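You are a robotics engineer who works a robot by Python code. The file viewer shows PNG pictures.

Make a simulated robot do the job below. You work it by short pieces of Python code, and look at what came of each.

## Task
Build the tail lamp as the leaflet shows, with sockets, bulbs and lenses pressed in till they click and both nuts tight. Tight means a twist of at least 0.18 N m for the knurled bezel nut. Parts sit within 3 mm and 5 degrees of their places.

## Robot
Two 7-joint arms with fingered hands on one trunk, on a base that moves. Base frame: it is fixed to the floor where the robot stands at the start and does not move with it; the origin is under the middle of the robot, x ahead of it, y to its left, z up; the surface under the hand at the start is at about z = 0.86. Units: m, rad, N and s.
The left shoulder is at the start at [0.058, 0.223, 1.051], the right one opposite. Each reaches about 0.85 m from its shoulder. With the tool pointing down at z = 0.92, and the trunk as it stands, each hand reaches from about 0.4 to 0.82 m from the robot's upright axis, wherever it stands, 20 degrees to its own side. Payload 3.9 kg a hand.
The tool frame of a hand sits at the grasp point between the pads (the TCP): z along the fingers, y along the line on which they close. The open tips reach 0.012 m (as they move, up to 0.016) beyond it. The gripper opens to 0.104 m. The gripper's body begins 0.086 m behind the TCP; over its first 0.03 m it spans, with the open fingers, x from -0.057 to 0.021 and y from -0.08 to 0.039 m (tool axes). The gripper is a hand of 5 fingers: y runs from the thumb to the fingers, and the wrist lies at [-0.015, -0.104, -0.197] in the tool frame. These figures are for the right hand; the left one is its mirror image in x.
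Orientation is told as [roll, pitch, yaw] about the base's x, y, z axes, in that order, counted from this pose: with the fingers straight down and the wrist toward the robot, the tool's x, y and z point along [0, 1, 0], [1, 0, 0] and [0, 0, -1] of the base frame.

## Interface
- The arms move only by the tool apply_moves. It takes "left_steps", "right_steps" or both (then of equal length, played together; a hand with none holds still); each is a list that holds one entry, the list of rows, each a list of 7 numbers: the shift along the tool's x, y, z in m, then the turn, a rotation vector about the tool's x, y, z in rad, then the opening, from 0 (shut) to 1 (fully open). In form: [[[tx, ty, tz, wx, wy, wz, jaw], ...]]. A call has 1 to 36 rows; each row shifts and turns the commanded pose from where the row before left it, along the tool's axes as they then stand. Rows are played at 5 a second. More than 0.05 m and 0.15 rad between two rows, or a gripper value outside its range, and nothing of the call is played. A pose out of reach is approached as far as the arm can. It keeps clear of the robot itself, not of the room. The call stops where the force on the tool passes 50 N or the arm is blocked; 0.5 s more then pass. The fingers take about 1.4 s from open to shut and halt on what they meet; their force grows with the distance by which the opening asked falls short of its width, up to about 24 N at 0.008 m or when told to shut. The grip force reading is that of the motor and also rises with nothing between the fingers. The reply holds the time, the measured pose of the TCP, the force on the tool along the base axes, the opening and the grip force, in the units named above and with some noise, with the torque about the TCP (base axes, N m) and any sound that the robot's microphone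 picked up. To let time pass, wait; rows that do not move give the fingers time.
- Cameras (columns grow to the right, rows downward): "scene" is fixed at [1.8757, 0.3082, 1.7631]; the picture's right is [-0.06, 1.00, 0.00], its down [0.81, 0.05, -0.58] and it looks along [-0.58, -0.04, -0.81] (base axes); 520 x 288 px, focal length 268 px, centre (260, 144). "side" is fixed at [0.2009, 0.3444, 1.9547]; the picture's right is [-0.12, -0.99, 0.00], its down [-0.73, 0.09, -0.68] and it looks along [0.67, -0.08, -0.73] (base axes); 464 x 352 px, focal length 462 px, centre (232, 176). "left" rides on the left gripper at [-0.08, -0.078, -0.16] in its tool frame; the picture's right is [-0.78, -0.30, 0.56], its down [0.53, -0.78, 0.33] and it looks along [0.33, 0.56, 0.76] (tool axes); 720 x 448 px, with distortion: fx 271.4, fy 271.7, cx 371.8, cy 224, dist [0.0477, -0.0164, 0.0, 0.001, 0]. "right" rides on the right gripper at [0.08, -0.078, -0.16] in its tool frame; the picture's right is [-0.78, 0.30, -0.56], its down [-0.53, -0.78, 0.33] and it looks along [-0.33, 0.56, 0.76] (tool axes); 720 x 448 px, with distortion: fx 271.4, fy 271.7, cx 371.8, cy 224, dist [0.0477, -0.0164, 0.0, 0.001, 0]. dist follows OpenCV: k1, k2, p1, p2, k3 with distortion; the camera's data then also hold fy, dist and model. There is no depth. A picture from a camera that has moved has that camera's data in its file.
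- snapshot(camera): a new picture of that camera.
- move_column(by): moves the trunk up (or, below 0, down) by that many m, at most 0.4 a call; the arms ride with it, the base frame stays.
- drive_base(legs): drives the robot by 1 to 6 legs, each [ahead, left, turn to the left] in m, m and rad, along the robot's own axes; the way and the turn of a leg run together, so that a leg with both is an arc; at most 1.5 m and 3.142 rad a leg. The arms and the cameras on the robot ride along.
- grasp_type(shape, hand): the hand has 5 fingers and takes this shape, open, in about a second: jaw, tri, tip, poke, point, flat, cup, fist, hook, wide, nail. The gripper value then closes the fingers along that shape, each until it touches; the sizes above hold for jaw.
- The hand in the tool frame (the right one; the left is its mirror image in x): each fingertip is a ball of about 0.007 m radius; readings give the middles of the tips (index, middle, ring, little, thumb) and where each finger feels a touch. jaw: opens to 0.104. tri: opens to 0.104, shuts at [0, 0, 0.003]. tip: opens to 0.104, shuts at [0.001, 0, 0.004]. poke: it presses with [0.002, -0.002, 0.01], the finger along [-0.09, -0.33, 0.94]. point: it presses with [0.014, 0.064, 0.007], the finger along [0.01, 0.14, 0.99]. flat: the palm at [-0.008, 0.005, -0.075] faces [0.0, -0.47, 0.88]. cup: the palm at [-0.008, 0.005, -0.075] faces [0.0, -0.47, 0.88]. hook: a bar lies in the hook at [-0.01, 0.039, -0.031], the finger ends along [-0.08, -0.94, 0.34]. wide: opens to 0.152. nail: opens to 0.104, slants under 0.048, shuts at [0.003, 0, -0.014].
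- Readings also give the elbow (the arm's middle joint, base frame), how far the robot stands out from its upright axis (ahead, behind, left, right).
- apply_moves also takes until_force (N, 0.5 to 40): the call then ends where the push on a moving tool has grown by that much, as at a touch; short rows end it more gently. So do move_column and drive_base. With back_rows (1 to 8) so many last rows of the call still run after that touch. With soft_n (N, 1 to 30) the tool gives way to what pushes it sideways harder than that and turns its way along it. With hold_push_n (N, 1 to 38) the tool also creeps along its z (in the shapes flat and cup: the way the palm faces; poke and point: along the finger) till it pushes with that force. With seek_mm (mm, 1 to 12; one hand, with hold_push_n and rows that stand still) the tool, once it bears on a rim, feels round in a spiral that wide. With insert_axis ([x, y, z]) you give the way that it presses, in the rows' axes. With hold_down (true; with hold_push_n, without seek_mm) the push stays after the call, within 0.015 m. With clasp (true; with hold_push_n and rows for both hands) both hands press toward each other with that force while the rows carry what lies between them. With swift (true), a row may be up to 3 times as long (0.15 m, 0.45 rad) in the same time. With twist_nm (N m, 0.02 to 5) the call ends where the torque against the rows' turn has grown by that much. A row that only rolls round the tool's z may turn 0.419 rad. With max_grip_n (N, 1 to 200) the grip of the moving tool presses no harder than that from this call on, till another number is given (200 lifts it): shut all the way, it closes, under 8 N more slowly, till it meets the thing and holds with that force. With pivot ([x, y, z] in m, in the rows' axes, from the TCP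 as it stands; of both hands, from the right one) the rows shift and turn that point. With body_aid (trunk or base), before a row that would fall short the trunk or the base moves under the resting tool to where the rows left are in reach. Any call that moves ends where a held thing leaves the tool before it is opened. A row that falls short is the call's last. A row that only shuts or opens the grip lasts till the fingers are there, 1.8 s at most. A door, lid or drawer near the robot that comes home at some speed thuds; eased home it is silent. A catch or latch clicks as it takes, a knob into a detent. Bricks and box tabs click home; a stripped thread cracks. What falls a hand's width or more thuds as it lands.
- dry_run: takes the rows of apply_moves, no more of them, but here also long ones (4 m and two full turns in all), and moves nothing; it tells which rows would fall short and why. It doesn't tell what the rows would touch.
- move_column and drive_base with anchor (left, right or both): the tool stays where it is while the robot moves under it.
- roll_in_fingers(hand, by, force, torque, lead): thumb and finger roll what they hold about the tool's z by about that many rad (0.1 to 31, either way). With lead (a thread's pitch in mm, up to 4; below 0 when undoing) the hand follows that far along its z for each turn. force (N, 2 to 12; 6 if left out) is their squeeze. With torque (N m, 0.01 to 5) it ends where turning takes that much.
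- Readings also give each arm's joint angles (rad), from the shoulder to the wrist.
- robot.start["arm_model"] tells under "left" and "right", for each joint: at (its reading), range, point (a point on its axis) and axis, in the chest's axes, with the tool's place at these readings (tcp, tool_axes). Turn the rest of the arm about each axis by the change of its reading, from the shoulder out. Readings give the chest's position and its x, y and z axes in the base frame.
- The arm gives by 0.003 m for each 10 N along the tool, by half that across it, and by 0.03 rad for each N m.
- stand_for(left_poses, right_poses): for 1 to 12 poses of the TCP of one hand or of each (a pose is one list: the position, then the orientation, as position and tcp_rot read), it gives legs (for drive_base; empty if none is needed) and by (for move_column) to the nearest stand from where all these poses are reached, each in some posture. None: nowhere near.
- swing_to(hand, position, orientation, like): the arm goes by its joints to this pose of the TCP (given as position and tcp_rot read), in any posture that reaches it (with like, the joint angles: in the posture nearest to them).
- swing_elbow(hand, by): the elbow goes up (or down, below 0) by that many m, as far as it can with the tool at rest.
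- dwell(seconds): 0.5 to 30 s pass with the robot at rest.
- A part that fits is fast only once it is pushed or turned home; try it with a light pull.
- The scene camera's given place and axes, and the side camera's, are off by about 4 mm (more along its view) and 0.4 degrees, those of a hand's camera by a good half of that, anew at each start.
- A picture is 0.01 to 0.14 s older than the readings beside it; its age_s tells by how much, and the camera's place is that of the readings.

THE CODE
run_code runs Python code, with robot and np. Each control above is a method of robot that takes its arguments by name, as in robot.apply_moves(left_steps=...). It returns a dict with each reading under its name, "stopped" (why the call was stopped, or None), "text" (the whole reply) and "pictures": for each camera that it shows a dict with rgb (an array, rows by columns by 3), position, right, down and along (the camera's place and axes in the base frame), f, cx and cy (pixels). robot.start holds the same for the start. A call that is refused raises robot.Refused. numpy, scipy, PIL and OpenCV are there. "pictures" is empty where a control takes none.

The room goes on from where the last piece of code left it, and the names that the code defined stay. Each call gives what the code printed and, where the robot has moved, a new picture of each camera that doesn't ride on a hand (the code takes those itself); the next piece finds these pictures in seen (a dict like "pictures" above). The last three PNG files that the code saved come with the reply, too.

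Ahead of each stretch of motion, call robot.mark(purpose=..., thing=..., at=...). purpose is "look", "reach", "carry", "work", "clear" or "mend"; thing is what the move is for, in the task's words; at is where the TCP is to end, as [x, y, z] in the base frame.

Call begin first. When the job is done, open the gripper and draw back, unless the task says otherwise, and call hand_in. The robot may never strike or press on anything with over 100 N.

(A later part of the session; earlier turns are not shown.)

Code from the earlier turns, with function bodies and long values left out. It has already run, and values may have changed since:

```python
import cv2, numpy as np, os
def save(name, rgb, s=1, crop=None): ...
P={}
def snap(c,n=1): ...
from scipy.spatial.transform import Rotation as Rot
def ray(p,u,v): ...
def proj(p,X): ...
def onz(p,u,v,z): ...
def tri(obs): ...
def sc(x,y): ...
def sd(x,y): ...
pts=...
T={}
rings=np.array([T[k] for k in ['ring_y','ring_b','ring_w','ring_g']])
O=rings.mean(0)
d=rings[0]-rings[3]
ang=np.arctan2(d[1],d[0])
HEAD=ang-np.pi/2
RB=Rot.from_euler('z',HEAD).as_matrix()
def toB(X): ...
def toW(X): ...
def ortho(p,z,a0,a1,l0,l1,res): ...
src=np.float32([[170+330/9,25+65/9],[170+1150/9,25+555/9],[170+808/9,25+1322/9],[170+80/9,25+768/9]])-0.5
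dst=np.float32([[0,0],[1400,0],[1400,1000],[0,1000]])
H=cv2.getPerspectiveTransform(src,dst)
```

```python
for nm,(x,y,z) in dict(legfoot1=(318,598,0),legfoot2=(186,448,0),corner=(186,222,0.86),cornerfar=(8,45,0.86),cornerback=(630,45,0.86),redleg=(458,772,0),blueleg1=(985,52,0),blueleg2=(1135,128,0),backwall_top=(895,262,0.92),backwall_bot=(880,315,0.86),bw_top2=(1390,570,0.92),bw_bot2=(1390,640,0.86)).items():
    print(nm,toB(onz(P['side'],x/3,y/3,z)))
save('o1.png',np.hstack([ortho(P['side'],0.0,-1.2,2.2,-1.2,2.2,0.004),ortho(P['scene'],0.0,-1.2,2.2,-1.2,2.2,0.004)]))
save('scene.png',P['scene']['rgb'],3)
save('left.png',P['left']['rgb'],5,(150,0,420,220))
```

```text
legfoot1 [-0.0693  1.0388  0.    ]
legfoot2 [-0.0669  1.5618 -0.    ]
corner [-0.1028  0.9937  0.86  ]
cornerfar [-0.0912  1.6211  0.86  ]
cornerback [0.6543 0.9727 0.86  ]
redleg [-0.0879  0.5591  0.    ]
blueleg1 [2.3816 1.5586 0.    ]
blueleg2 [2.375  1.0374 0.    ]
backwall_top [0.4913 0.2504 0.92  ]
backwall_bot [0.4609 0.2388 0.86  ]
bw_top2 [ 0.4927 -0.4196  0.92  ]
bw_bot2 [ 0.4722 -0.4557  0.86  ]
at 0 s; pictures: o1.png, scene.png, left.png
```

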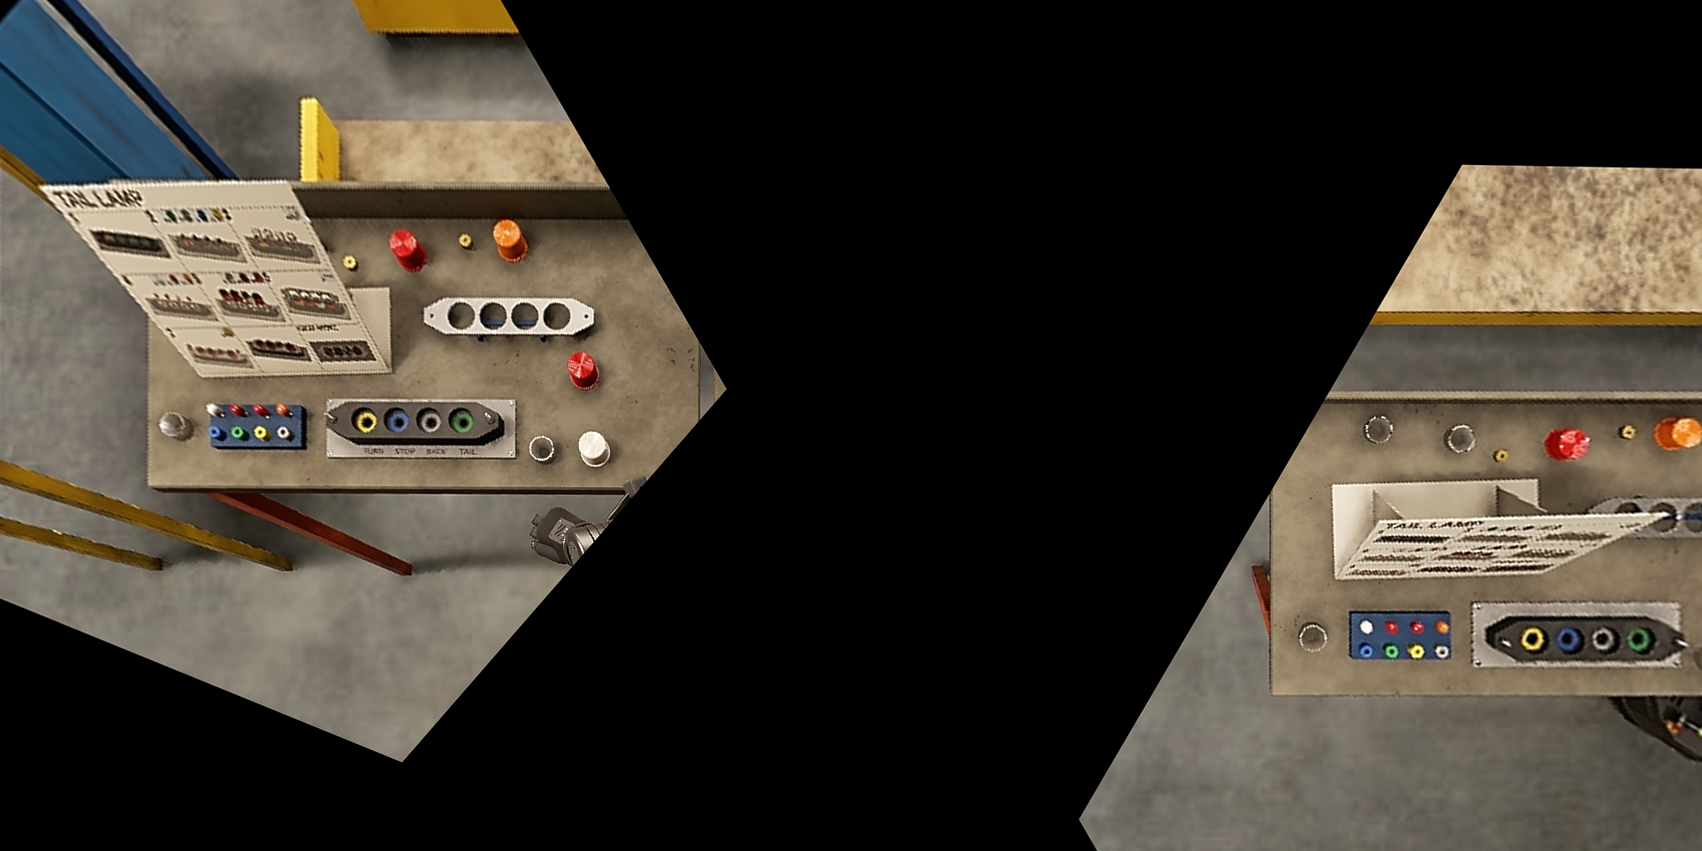

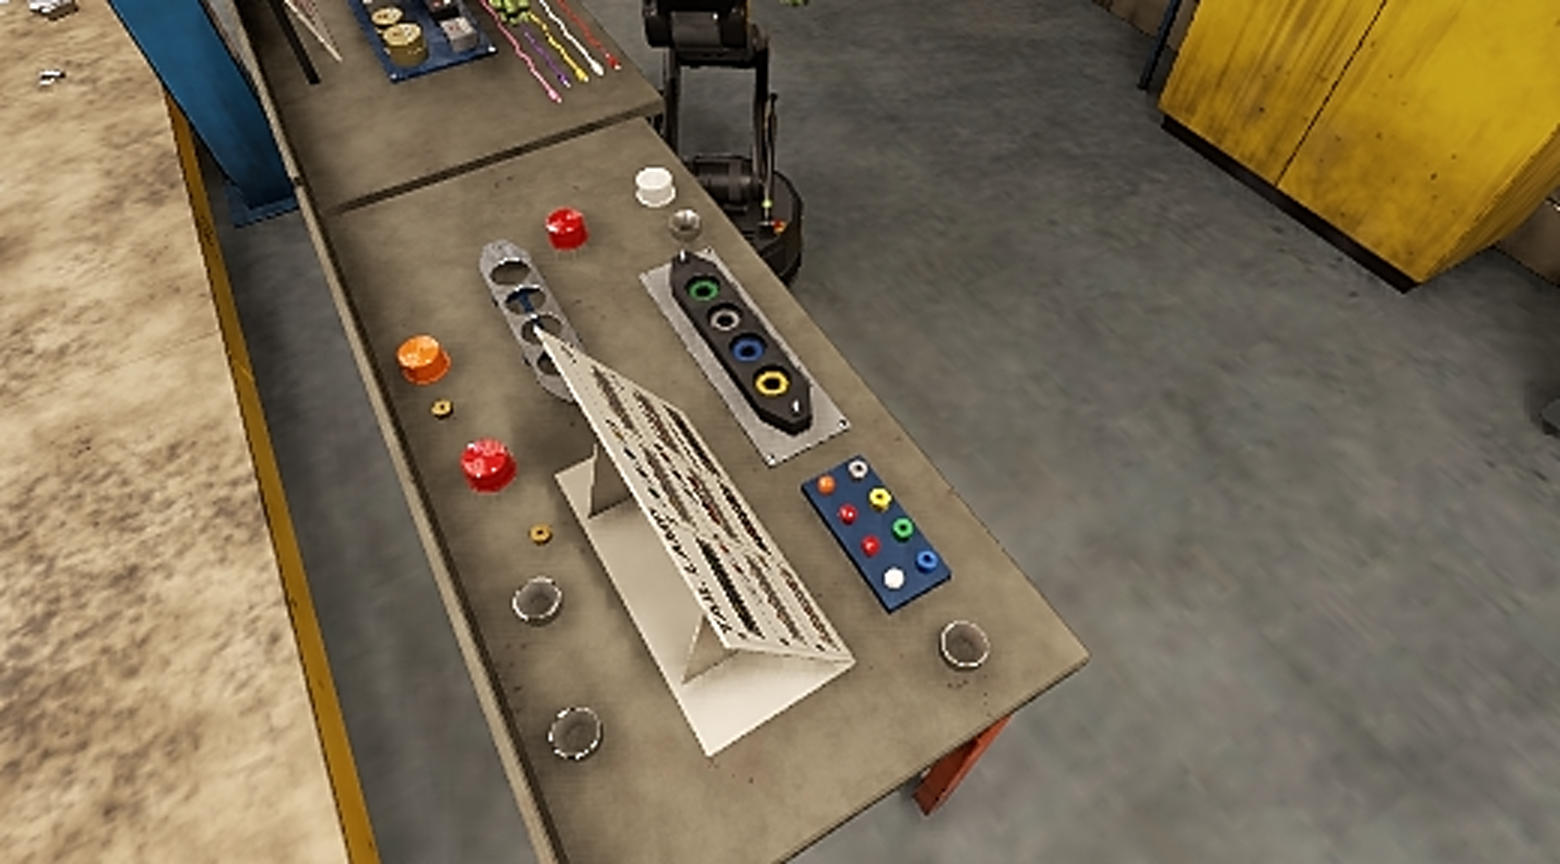

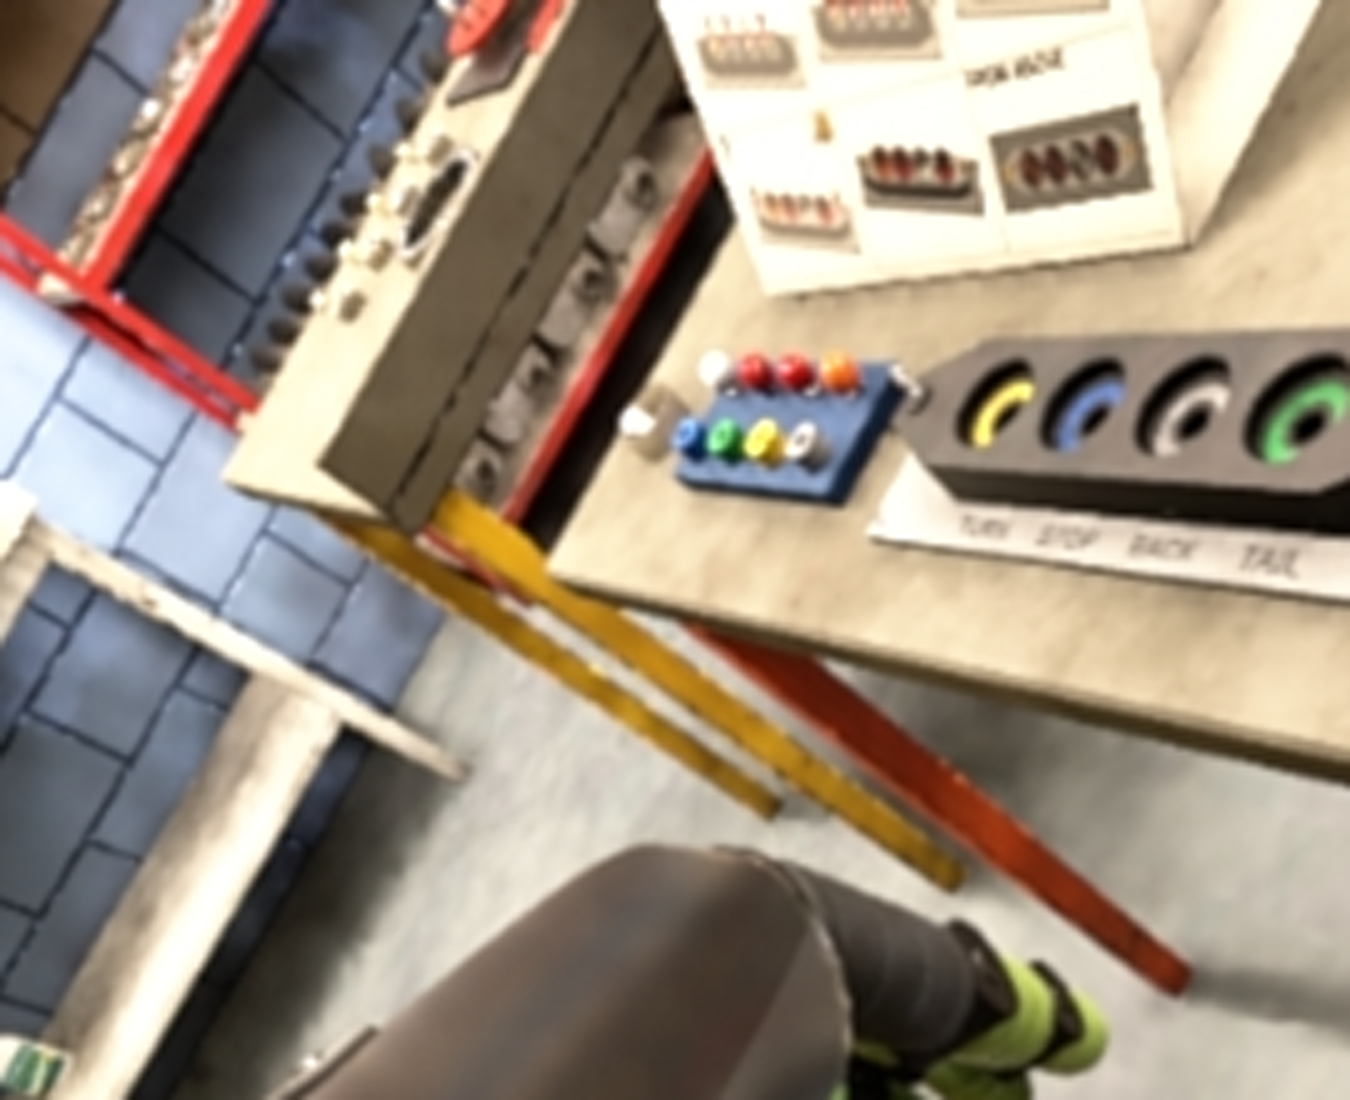

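```python
R0=np.array([[0,1,0],[1,0,0],[0,0,-1.]]).T
def rpy2R(r): return Rot.from_euler('xyz',r).as_matrix()@R0
def R2rpy(R): return Rot.from_matrix(R@R0.T).as_euler('xyz')
def RBy(yaw,pitch=0,roll=0):  # degrees, bench frame -> world rotation of tool
    return RB@rpy2R(np.radians([roll,pitch,yaw]))
def pose6(pB,R): return [float(x) for x in toW(pB)]+[float(x) for x in R2rpy(R)]
AM=robot.start['arm_model']
def fk(hand,q,full=False):
    m=AM[hand]; R=np.eye(3); t=np.zeros(3); pts=[]; axs=[]
    for i in range(7):
        p=np.array(m['point'][i]); a=np.array(m['axis'][i]); a=a/np.linalg.norm(a)
        pts.append(R@p+t); axs.append(R@a)
        th=q[i]-m['at'][i]; K=np.array([[0,-a[2],a[1]],[a[2],0,-a[0]],[-a[1],a[0],0]])
        Ri=np.eye(3)+np.sin(th)*K+(1-np.cos(th))*K@K
        t=t+R@(p-Ri@p); R=R@Ri
    tcp=R@np.array(m['tcp'])+t; Rt=R@np.array(m['tool_axes']).T
    return (tcp,Rt,np.array(pts),np.array(axs)) if full else (tcp,Rt)
r=robot.snapshot(camera='scene'); print(r.keys()); print(r['text'])
for h in ['left','right']:
    tcp,Rt,pts_,axs=fk(h,r[h+'_joint angles'],True) if h+'_joint angles' in r else fk(h,AM[h]['at'],True)
    print(h,tcp,(pts_-tcp)@Rt, axs@Rt)
    print(fk(h,np.zeros(7),True))
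print(onz(P['scene'],802/3,215/3,0.25),onz(P['scene'],802/3,215/3,0.15),onz(P['scene'],765/3,205/3,0.35))
r=robot.stand_for(left_poses=[pose6([-0.024,0.435,0.89],RBy(0)),pose6([0,-0.105,0.90],RBy(0)),pose6([0,0.537,0.88],RBy(0))],right_poses=[pose6([-0.05,-0.27,0.88],RBy(0))])
print(r)
```

```text
dict_keys(['stopped', 'text', 'taken', 'pictures'])
taken
left [0.4856 0.2472 0.1618] [[-0.0936 -0.4687  0.0832]
 [-0.0241 -0.4687  0.0832]
 [ 0.0389 -0.3938  0.0738]
 [ 0.175  -0.2119  0.0365]
 [ 0.1321 -0.167  -0.0402]
 [ 0.0149 -0.1045 -0.1973]
 [ 0.0149 -0.0713 -0.1533]] [[-1.     -0.0001 -0.0001]
 [ 0.0001 -0.1243 -0.9922]
 [-0.6402 -0.7622  0.0955]
 [-0.5542  0.5443  0.6298]
 [ 0.5696 -0.3038  0.7637]
 [-0.7766 -0.5031  0.3791]
 [-0.     -0.6018 -0.7986]]
(array([ 0.0044,  0.2081, -0.8501]), array([[ 0.0001,  0.7999, -0.6001],
       [ 1.    , -0.0002, -0.    ],
       [-0.0001, -0.6001, -0.7999]]), array([[ 0.0378,  0.1536,  0.0004],
       [ 0.0378,  0.2231,  0.0004],
       [ 0.038 ,  0.2232, -0.0979],
       [ 0.0585,  0.2231, -0.3272],
       [ 0.0388,  0.2231, -0.4239],
       [ 0.0392,  0.2231, -0.6296],
       [ 0.0393,  0.2231, -0.6846]]), array([[ 0.    , -1.    ,  0.0001],
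       [ 1.    ,  0.    ,  0.0021],
       [-0.0022,  0.0001,  1.    ],
       [ 0.    , -1.    ,  0.0001],
       [-0.0022,  0.0001,  1.    ],
       [-0.0001, -1.    ,  0.0001],
       [-0.0021,  0.0001,  1.    ]]))
right [ 0.4257 -0.219   0.0676] [[ 0.0655 -0.3937  0.0007]
 [-0.004  -0.3937  0.0007]
 [-0.0792 -0.3304  0.001 ]
 [-0.2452 -0.1716 -0.012 ]
 [-0.1774 -0.1387 -0.0759]
 [-0.015  -0.1044 -0.1973]
 [-0.0149 -0.0713 -0.1533]] [[-1.     -0.0001 -0.0004]
 [-0.0004 -0.0046  1.    ]
 [-0.7652  0.6437  0.0026]
 [-0.4389 -0.5188 -0.7336]
 [ 0.7897  0.1666 -0.5904]
 [ 0.526  -0.6792  0.5118]
 [ 0.      0.6018  0.7986]]
(array([ 0.0042, -0.2081, -0.8499]), array([[ 0.    ,  0.7998, -0.6002],
       [ 1.    , -0.    , -0.0001],
       [-0.0001, -0.6002, -0.7998]]), array([[ 0.0378, -0.1535,  0.0004],
       [ 0.0378, -0.223 ,  0.0004],
       [ 0.038 , -0.223 , -0.0979],
       [ 0.0585, -0.223 , -0.3271],
       [ 0.0387, -0.223 , -0.4239],
       [ 0.0391, -0.223 , -0.6294],
       [ 0.0392, -0.2231, -0.6844]]), array([[ 0.    , -1.    ,  0.0001],
       [-1.    , -0.    , -0.002 ],
       [ 0.002 , -0.    , -1.    ],
       [ 0.0001, -1.    ,  0.    ],
       [ 0.0019, -0.0001, -1.    ],
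       [ 0.0001, -1.    ,  0.0001],
       [ 0.002 , -0.0001, -1.    ]]))
[0.0279 0.2555 0.25  ] [-0.0942  0.252   0.15  ] [0.1151 0.1573 0.35  ]
{'stopped': None, 'text': 'legs: [[0.75, 0.525, 0.0], [0.0, 0.0, -1.047]]\nby: 0.0', 'legs': [[0.75, 0.525, 0.0], [0.0, 0.0, -1.047]], 'by': 0.0, 'pictures': {}}
at 0 s; pictures: scene, side
```

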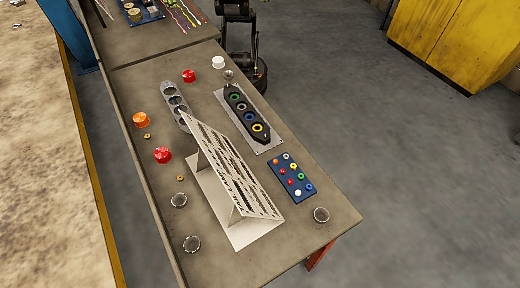

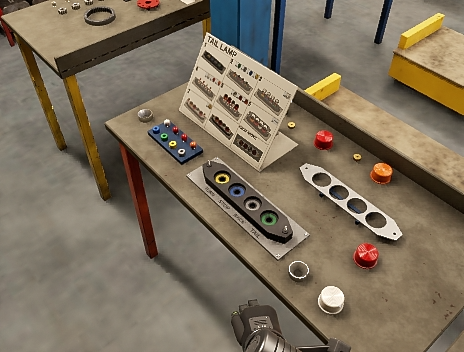

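```python
def chestT(a,l,hd,dz,pitch=9.7,x=0.0205):
    Rz=RB@Rot.from_euler('z',np.radians(hd)).as_matrix()
    return toW([a,l,1.0566+dz])+Rz@np.array([x,0,0]), Rz@Rot.from_euler('y',np.radians(pitch)).as_matrix()
def ik(hand,C,pW,RW,q0,wq=0.0,iters=60):
    cp,cR=C; p=(pW-cp)@cR; R=cR.T@RW
    rng=np.array(AM[hand]['range']); q=np.array(q0,float); mid=rng.mean(1); half=(rng[:,1]-rng[:,0])/2
    for it in range(iters):
        t,Rt,ps,ax=fk(hand,q,True)
        e=np.r_[p-t,0.3*Rot.from_matrix(R@Rt.T).as_rotvec()]
        J=np.vstack([np.cross(ax,t-ps).T,0.3*ax.T])
        Jp=J.T@np.linalg.inv(J@J.T+1e-4*np.eye(6))
        dq=Jp@e
        if wq and it<iters-10:
            g=-((q-mid)/half)**7/half
            dq+=(np.eye(7)-np.linalg.pinv(J)@J)@g*wq
        elif np.linalg.norm(e)<1e-4: break
        n=np.abs(dq).max()
        if n>0.3: dq*=0.3/n
        q=np.clip(q+dq,rng[:,0],rng[:,1])
    t,Rt,ps,ax=fk(hand,q,True)
    err=np.linalg.norm(np.r_[p-t,0.3*Rot.from_matrix(R@Rt.T).as_rotvec()])
    marg=np.minimum(q-rng[:,0],rng[:,1]-q)
    return q,err,marg,ps@cR.T+cp
qL=AM['left']['at']; qR=AM['right']['at']
for (a,l,dz) in [(-0.5,0.05,0),(-0.5,0.05,0.15),(-0.45,0.05,0.2),(-0.36,0.05,0.2)]:
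    C=chestT(a,l,0,dz); print('stand',a,l,dz)
    for h,p,yaw in [('left',[-0.024,0.435,0.89],0),('left',[0,0.537,0.88],0),('left',[0,-0.105,0.9],0),('left',[0,-0.105,0.9],-30),('left',[0,-0.105,0.98],0),('left',[0,0.2,0.98],0),('right',[-0.05,-0.27,0.88],0),('right',[-0.05,-0.384,0.88],0),('right',[0,0.105,0.9],0),('right',[0.407,-0.199,0.88],0),('left',[0.385,0.026,0.88],-30)]:
        q,err,m,ps=ik(h,C,toW(p),RBy(yaw),qL if h=='left' else qR,0.3)
        print(h,p,yaw,'err %.4f'%err,'marg %.2f j%d'%(m.min(),m.argmin()+1),q.round(2),toB(ps[3]).round(2))
```

```text
stand -0.5 0.05 0
left [-0.024, 0.435, 0.89] 0 err 0.0000 marg 0.46 j4 [ 1.06  1.43 -0.72  2.05  1.22 -1.23  0.61] [-0.39  0.6   1.03]
left [0, 0.537, 0.88] 0 err 0.0000 marg 0.78 j4 [ 1.01  1.48 -0.71  1.73  1.38 -1.09  0.25] [-0.4   0.6   1.03]
left [0, -0.105, 0.9] 0 err 0.0000 marg 0.27 j2 [ 1.93 -0.13 -1.63  1.45  1.13 -1.52  1.6 ] [-0.13  0.21  1.11]
left [0, -0.105, 0.9] -30 err 0.0000 marg 0.42 j2 [ 1.74  0.02 -1.43  1.55  1.02 -1.37  1.03] [-0.11  0.26  1.05]
left [0, -0.105, 0.98] 0 err 0.0000 marg 0.27 j2 [ 2.13 -0.13 -1.61  1.38  1.32 -1.52  1.52] [-0.14  0.21  1.17]
left [0, 0.2, 0.98] 0 err 0.0000 marg 0.46 j6 [ 2.    0.8  -1.46  2.04  1.26 -1.55  1.23] [-0.21  0.49  1.12]
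right [-0.05, -0.27, 0.88] 0 err 0.0000 marg 0.27 j4 [ 1.28  1.39 -0.97  2.24 -2.02  1.3  -2.28] [-0.37 -0.49  1.03]
right [-0.05, -0.384, 0.88] 0 err 0.0000 marg 0.35 j7 [ 1.09  1.64 -0.86  2.03 -1.79  1.02 -2.66] [-0.44 -0.5   1.07]
right [0, 0.105, 0.9] 0 err 0.0000 marg 0.56 j6 [ 2.02  0.17 -1.72  1.77 -1.97  1.44 -1.49] [-0.13 -0.21  1.14]
right [0.407, -0.199, 0.88] 0 err 0.1306 marg 0.17 j7 [ 1.66  0.19 -1.29  0.33 -2.02  0.95 -2.83] [-0.12 -0.22  1.03]
left [0.385, 0.026, 0.88] -30 err 0.1514 marg 0.00 j4 [ 1.68 -0.26 -1.09  0.03  1.15 -0.91 -0.28] [-0.13  0.17  1.04]
stand -0.5 0.05 0.15
left [-0.024, 0.435, 0.89] 0 err 0.0000 marg 0.52 j4 [ 0.75  1.38 -0.85  1.99  0.89 -0.88  0.75] [-0.39  0.59  1.14]
left [0, 0.537, 0.88] 0 err 0.0000 marg 0.85 j4 [ 0.76  1.42 -0.86  1.66  1.22 -0.7   0.32] [-0.39  0.59  1.15]
left [0, -0.105, 0.9] 0 err 0.0000 marg 0.27 j2 [ 1.46 -0.13 -1.6   1.41  0.66 -1.53  1.57] [-0.13  0.21  1.11]
left [0, -0.105, 0.9] -30 err 0.0000 marg 0.41 j2 [ 1.35  0.01 -1.44  1.51  0.65 -1.28  0.98] [-0.14  0.26  1.08]
left [0, -0.105, 0.98] 0 err 0.0000 marg 0.28 j2 [ 1.72 -0.13 -1.63  1.46  0.92 -1.53  1.62] [-0.12  0.21  1.19]
left [0, 0.2, 0.98] 0 err 0.0000 marg 0.39 j4 [ 1.44  0.81 -1.31  2.12  0.81 -1.52  1.25] [-0.21  0.5   1.14]
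right [-0.05, -0.27, 0.88] 0 err 0.0000 marg 0.35 j4 [ 0.92  1.34 -1.11  2.16 -2.46  0.99 -2.11] [-0.37 -0.49  1.14]
right [-0.05, -0.384, 0.88] 0 err 0.0000 marg 0.56 j4 [ 0.88  1.55 -1.11  1.95 -2.17  0.66 -2.44] [-0.42 -0.5   1.19]
right [0, 0.105, 0.9] 0 err 0.0000 marg 0.54 j5 [ 1.69  0.15 -1.85  1.73 -2.32  1.37 -1.38] [-0.12 -0.2   1.18]
right [0.407, -0.199, 0.88] 0 err 0.1693 marg 0.23 j7 [ 1.44  0.2  -1.53  0.33 -1.81  0.71 -2.78] [-0.13 -0.22  1.11]
left [0.385, 0.026, 0.88] -30 err 0.1886 marg 0.29 j2 [ 1.4  -0.11 -1.38  0.33  1.27 -0.74 -0.1 ] [-0.14  0.22  1.1 ]
stand -0.45 0.05 0.2
left [-0.024, 0.435, 0.89] 0 err 0.0000 marg 0.44 j4 [ 0.6   1.47 -0.95  2.07  0.65 -0.71  0.99] [-0.36  0.6   1.21]
left [0, 0.537, 0.88] 0 err 0.0000 marg 0.77 j4 [ 0.65  1.51 -0.99  1.74  1.08 -0.47  0.51] [-0.37  0.6   1.22]
left [0, -0.105, 0.9] 0 err 0.0000 marg 0.28 j2 [ 1.32 -0.13 -1.64  1.5   0.51 -1.59  1.66] [-0.1   0.21  1.12]
left [0, -0.105, 0.9] -30 err 0.0000 marg 0.43 j2 [ 1.21  0.03 -1.5   1.61  0.48 -1.31  1.08] [-0.11  0.26  1.09]
left [0, -0.105, 0.98] 0 err 0.0000 marg 0.27 j2 [ 1.62 -0.13 -1.69  1.59  0.82 -1.59  1.77] [-0.07  0.21  1.21]
left [0, 0.2, 0.98] 0 err 0.0000 marg 0.24 j4 [ 1.26  0.85 -1.31  2.27  0.63 -1.54  1.34] [-0.18  0.51  1.15]
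right [-0.05, -0.27, 0.88] 0 err 0.0000 marg 0.15 j5 [ 0.65  1.38 -1.07  2.23 -2.72  0.9  -1.94] [-0.35 -0.49  1.19]
right [-0.05, -0.384, 0.88] 0 err 0.0000 marg 0.36 j5 [ 0.8   1.61 -1.27  2.01 -2.5   0.49 -2.14] [-0.38 -0.5   1.25]
right [0, 0.105, 0.9] 0 err 0.0000 marg 0.43 j5 [ 1.62  0.11 -1.95  1.82 -2.43  1.41 -1.2 ] [-0.07 -0.19  1.2 ]
right [0.407, -0.199, 0.88] 0 err 0.1309 marg 0.00 j7 [ 1.39  0.07 -1.46  0.03 -1.65  0.63 -3.  ] [-0.08 -0.17  1.14]
left [0.385, 0.026, 0.88] -30 err 0.1488 marg 0.29 j2 [ 1.35 -0.12 -1.41  0.33  1.28 -0.68 -0.09] [-0.09  0.22  1.13]
stand -0.36 0.05 0.2
left [-0.024, 0.435, 0.89] 0 err 0.0000 marg 0.22 j4 [ 0.67  1.71 -1.28  2.29  0.25 -0.59  1.4 ] [-0.31  0.6   1.28]
left [0, 0.537, 0.88] 0 err 0.0000 marg 0.55 j4 [ 0.78  1.75 -1.37  1.97  0.67 -0.27  0.96] [-0.32  0.6   1.28]
left [0, -0.105, 0.9] 0 err 0.0000 marg 0.22 j2 [ 1.36 -0.18 -1.79  1.72  0.58 -1.73  1.94] [-0.01  0.2   1.13]
left [0, -0.105, 0.9] -30 err 0.0000 marg 0.41 j2 [ 1.2   0.01 -1.63  1.85  0.41 -1.48  1.31] [-0.02  0.26  1.08]
left [0, -0.105, 0.98] 0 err 0.0000 marg 0.18 j2 [ 1.73 -0.23 -1.8   1.81  0.94 -1.66  2.08] [0.01 0.18 1.24]
left [0, 0.2, 0.98] 0 err 0.0244 marg 0.00 j4 [ 1.3   0.9  -1.48  2.51  0.56 -1.68  1.57] [-0.1   0.52  1.16]
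right [-0.05, -0.27, 0.88] 0 err 0.0660 marg 0.00 j5 [ 0.7   1.59 -1.4   2.45 -2.86  0.87 -1.62] [-0.29 -0.5   1.24]
right [-0.05, -0.384, 0.88] 0 err 0.0000 marg 0.17 j5 [ 1.47  1.85 -2.06  2.2  -2.69  0.45 -2.12] [-0.38 -0.49  1.26]
right [0, 0.105, 0.9] 0 err 0.0000 marg 0.40 j2 [ 1.68 -0.   -2.06  2.05 -2.41  1.55 -0.9 ] [ 0.02 -0.16  1.22]
right [0.407, -0.199, 0.88] 0 err 0.0139 marg 0.00 j7 [ 1.44  0.18 -1.44  0.24 -1.77  0.66 -3.  ] [ 0.01 -0.21  1.16]
left [0.385, 0.026, 0.88] -30 err 0.0341 marg 0.00 j4 [ 1.42 -0.27 -1.3   0.03  1.4  -0.67 -0.32] [-0.01  0.17  1.16]
at 0 s; pictures: none, as the robot has not moved
```

```python
ST=dict(robot.start)
LOG=[]
def upd(r):
    global ST
    if 'left_position' in r: ST=dict(r); LOG.append({k:v for k,v in r.items() if k!='pictures'})
    return r
def base_pose(): return np.array(ST['robot x, y, heading'])
def leg_to(a,l,hd,frm=None):
    x,y,th=base_pose() if frm is None else frm
    g=toW([a,l,0]); dth=(HEAD+np.radians(hd)-th+np.pi)%(2*np.pi)-np.pi
    c,s=np.cos(th),np.sin(th); d=np.array([[c,s],[-s,c]])@(g[:2]-[x,y])
    if abs(dth)>1e-4:
        V=np.array([[np.sin(dth),-(1-np.cos(dth))],[1-np.cos(dth),np.sin(dth)]])/dth
        d=np.linalg.solve(V,d)
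    return [float(d[0]),float(d[1]),float(dth)]
def poseB(h,r=None):
    r=ST if r is None else r
    return toB(r[h+'_position']), RB.T@rpy2R(r[h+'_tcp_rot'])
def show(h=None):
    for hh in (['left','right'] if h is None else [h]):
        p,R=poseB(hh)
        print(hh,'p',p,'rpy',np.degrees(R2rpy(R)).round(1),'F',(np.array(ST[hh+'_ft_force'])@RB).round(1),'M',(np.array(ST[hh+'_torque'])@RB).round(2),'w',ST[hh+'_grip_width'],'gf',ST[hh+'_finger_force'],'q',ST[hh+'_joint angles'],'elb',toB(ST[hh+'_elbow']).round(3))
    b=base_pose(); print('t',ST['time'],'base',toB([b[0],b[1],0])[:2],np.degrees(b[2]-HEAD).round(2),'chest z',ST['chest position'][2],'stopped',ST['stopped'])
leg=leg_to(-0.52,0.08,0); print(leg)
g=toW([0.01,0.325,1.133])
robot.mark(purpose='reach',thing='sockets on the tray',at=[float(x) for x in g])
r=upd(robot.drive_base(legs=[leg])); print(r['text']); show()
PA={c:snap(c,3) for c in ['left','right']}; SA=dict(ST)
save('left.png',PA['left']['rgb'],2); save('right.png',PA['right']['rgb'],2)
```

```text
[0.4601400988486707, 1.0362829356993706, -0.976362920608898]
time: 5.9
left_position: [1.352, 0.3913, 1.1343]
left_tcp_rot: [0.0, 0.003, -0.958]
left_ft_force: [-0.9, 0.2, -0.1]
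left_torque: [0.03, 0.01, -0.02]
left_grip_width: 0.1035
left_finger_force: 0.1
left_shape: jaw
left_fingertips: [[-0.0061, 0.0587, 0.003], [0.0112, 0.0588, 0.0043], [0.0281, 0.0595, -0.0003], [0.0434, 0.0575, -0.0186], [0.0002, -0.0591, 0.002]]
left_joint angles: [1.864, 0.695, -0.764, 1.63, 1.164, -2.012, 0.682]
left_elbow: [1.3744, 0.6678, 1.0956]
right_position: [0.9288, 0.1867, 1.051]
right_tcp_rot: [0.002, 0.001, -0.959]
right_ft_force: [-0.9, -0.4, -0.7]
right_torque: [0.03, 0.0, -0.02]
right_grip_width: 0.1034
right_finger_force: 0.0
right_shape: jaw
right_fingertips: [[0.0049, 0.0584, 0.0031], [-0.0109, 0.0588, 0.0043], [-0.0281, 0.0582, -0.0008], [-0.0429, 0.0578, -0.0192], [0.0, -0.0592, 0.0021]]
right_joint angles: [1.735, 0.873, -0.82, 2.093, -1.827, 1.951, -2.126]
right_elbow: [0.6262, 0.1848, 1.0639]
trunk travel left (down, up): [-0.175, 0.216]
robot x, y, heading: [0.8489, 0.6819, -0.96]
stands out: [0.604, 0.424, 0.502, 0.543]
chest position: [0.8581, 0.6672, 1.057]
chest axes: [[0.5664, -0.8068, -0.1681], [0.8186, 0.5744, 0.0009], [0.0959, -0.1381, 0.9858]]
cut short: leg 1
left p [-0.012   0.3336  1.1343] rpy [-0.   0.2  1.2] F [-0.7 -0.6 -0.1] M [ 0.01  0.03 -0.02] w 0.1035 gf 0.1 q [1.864, 0.695, -0.764, 1.63, 1.164, -2.012, 0.682] elb [-0.229  0.507  1.096]
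right p [-0.0785 -0.1317  1.051 ] rpy [0.1 0.1 1.1] F [-0.2 -1.  -0.7] M [ 0.02  0.02 -0.02] w 0.1034 gf 0.0 q [1.735, 0.873, -0.82, 2.093, -1.827, 1.951, -2.126] elb [-0.246 -0.384  1.064]
t 5.9 base [-0.534   0.0785] 1.05 chest z 1.057 stopped None
at 6 s; pictures: scene, side, left.png, right.png
```

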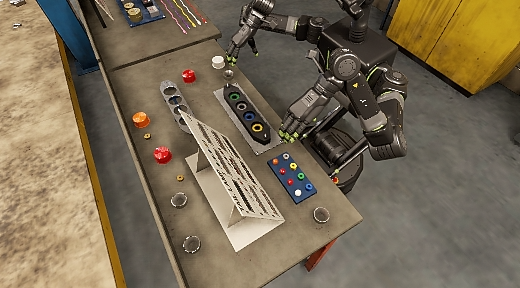

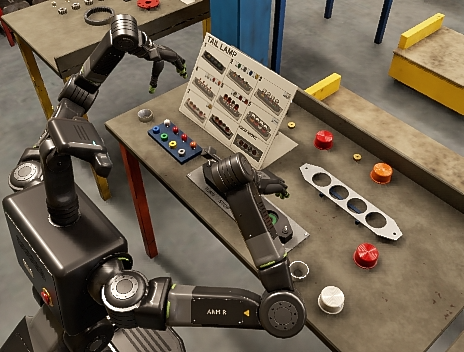

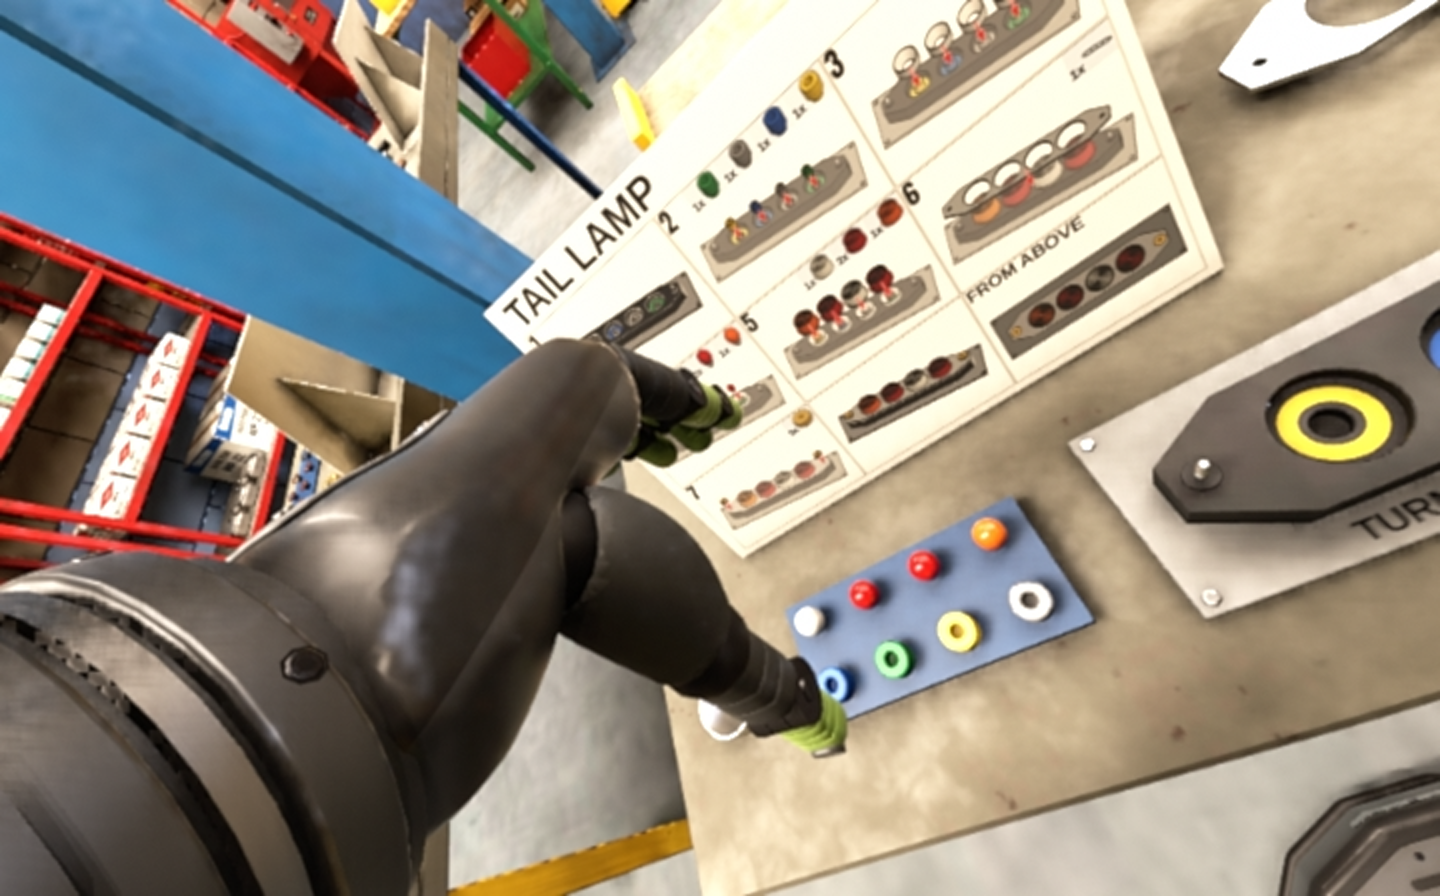

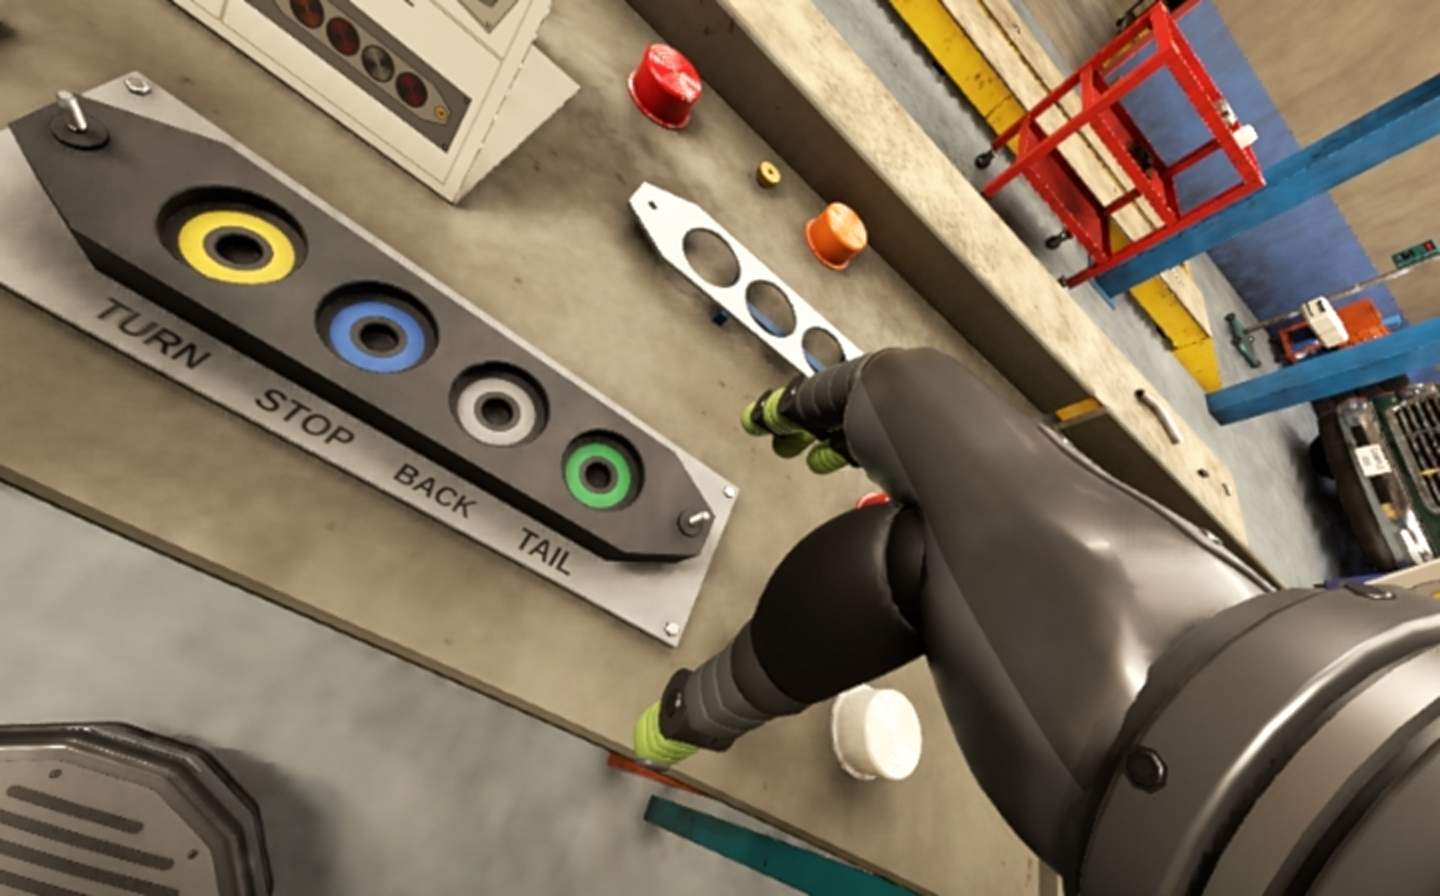

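```python
PA={c:snap(c,8) for c in ['left','right','scene','side']}
# leaflet rectified from left camera
tl,tr,bl=T['leaf_tl'],T['leaf_tr'],T['leaf_bl']
U,V=np.meshgrid(np.linspace(-0.02,1.02,1500),np.linspace(-0.02,1.04,1120))
X=tl+U.reshape(-1,1)*(tr-tl)+V.reshape(-1,1)*(bl-tl)
uv=proj(PA['left'],X).reshape(U.shape+(2,)).astype(np.float32)-0.5
save('leaf.png',cv2.remap(PA['left']['rgb'],uv[...,0],uv[...,1],cv2.INTER_LANCZOS4))
save('right.png',PA['right']['rgb'],4,(0,20,380,330))
save('scene.png',PA['scene']['rgb'],6,(210,0,440,210))
```

```text
at 6 s; pictures: leaf.png, right.png, scene.png
```

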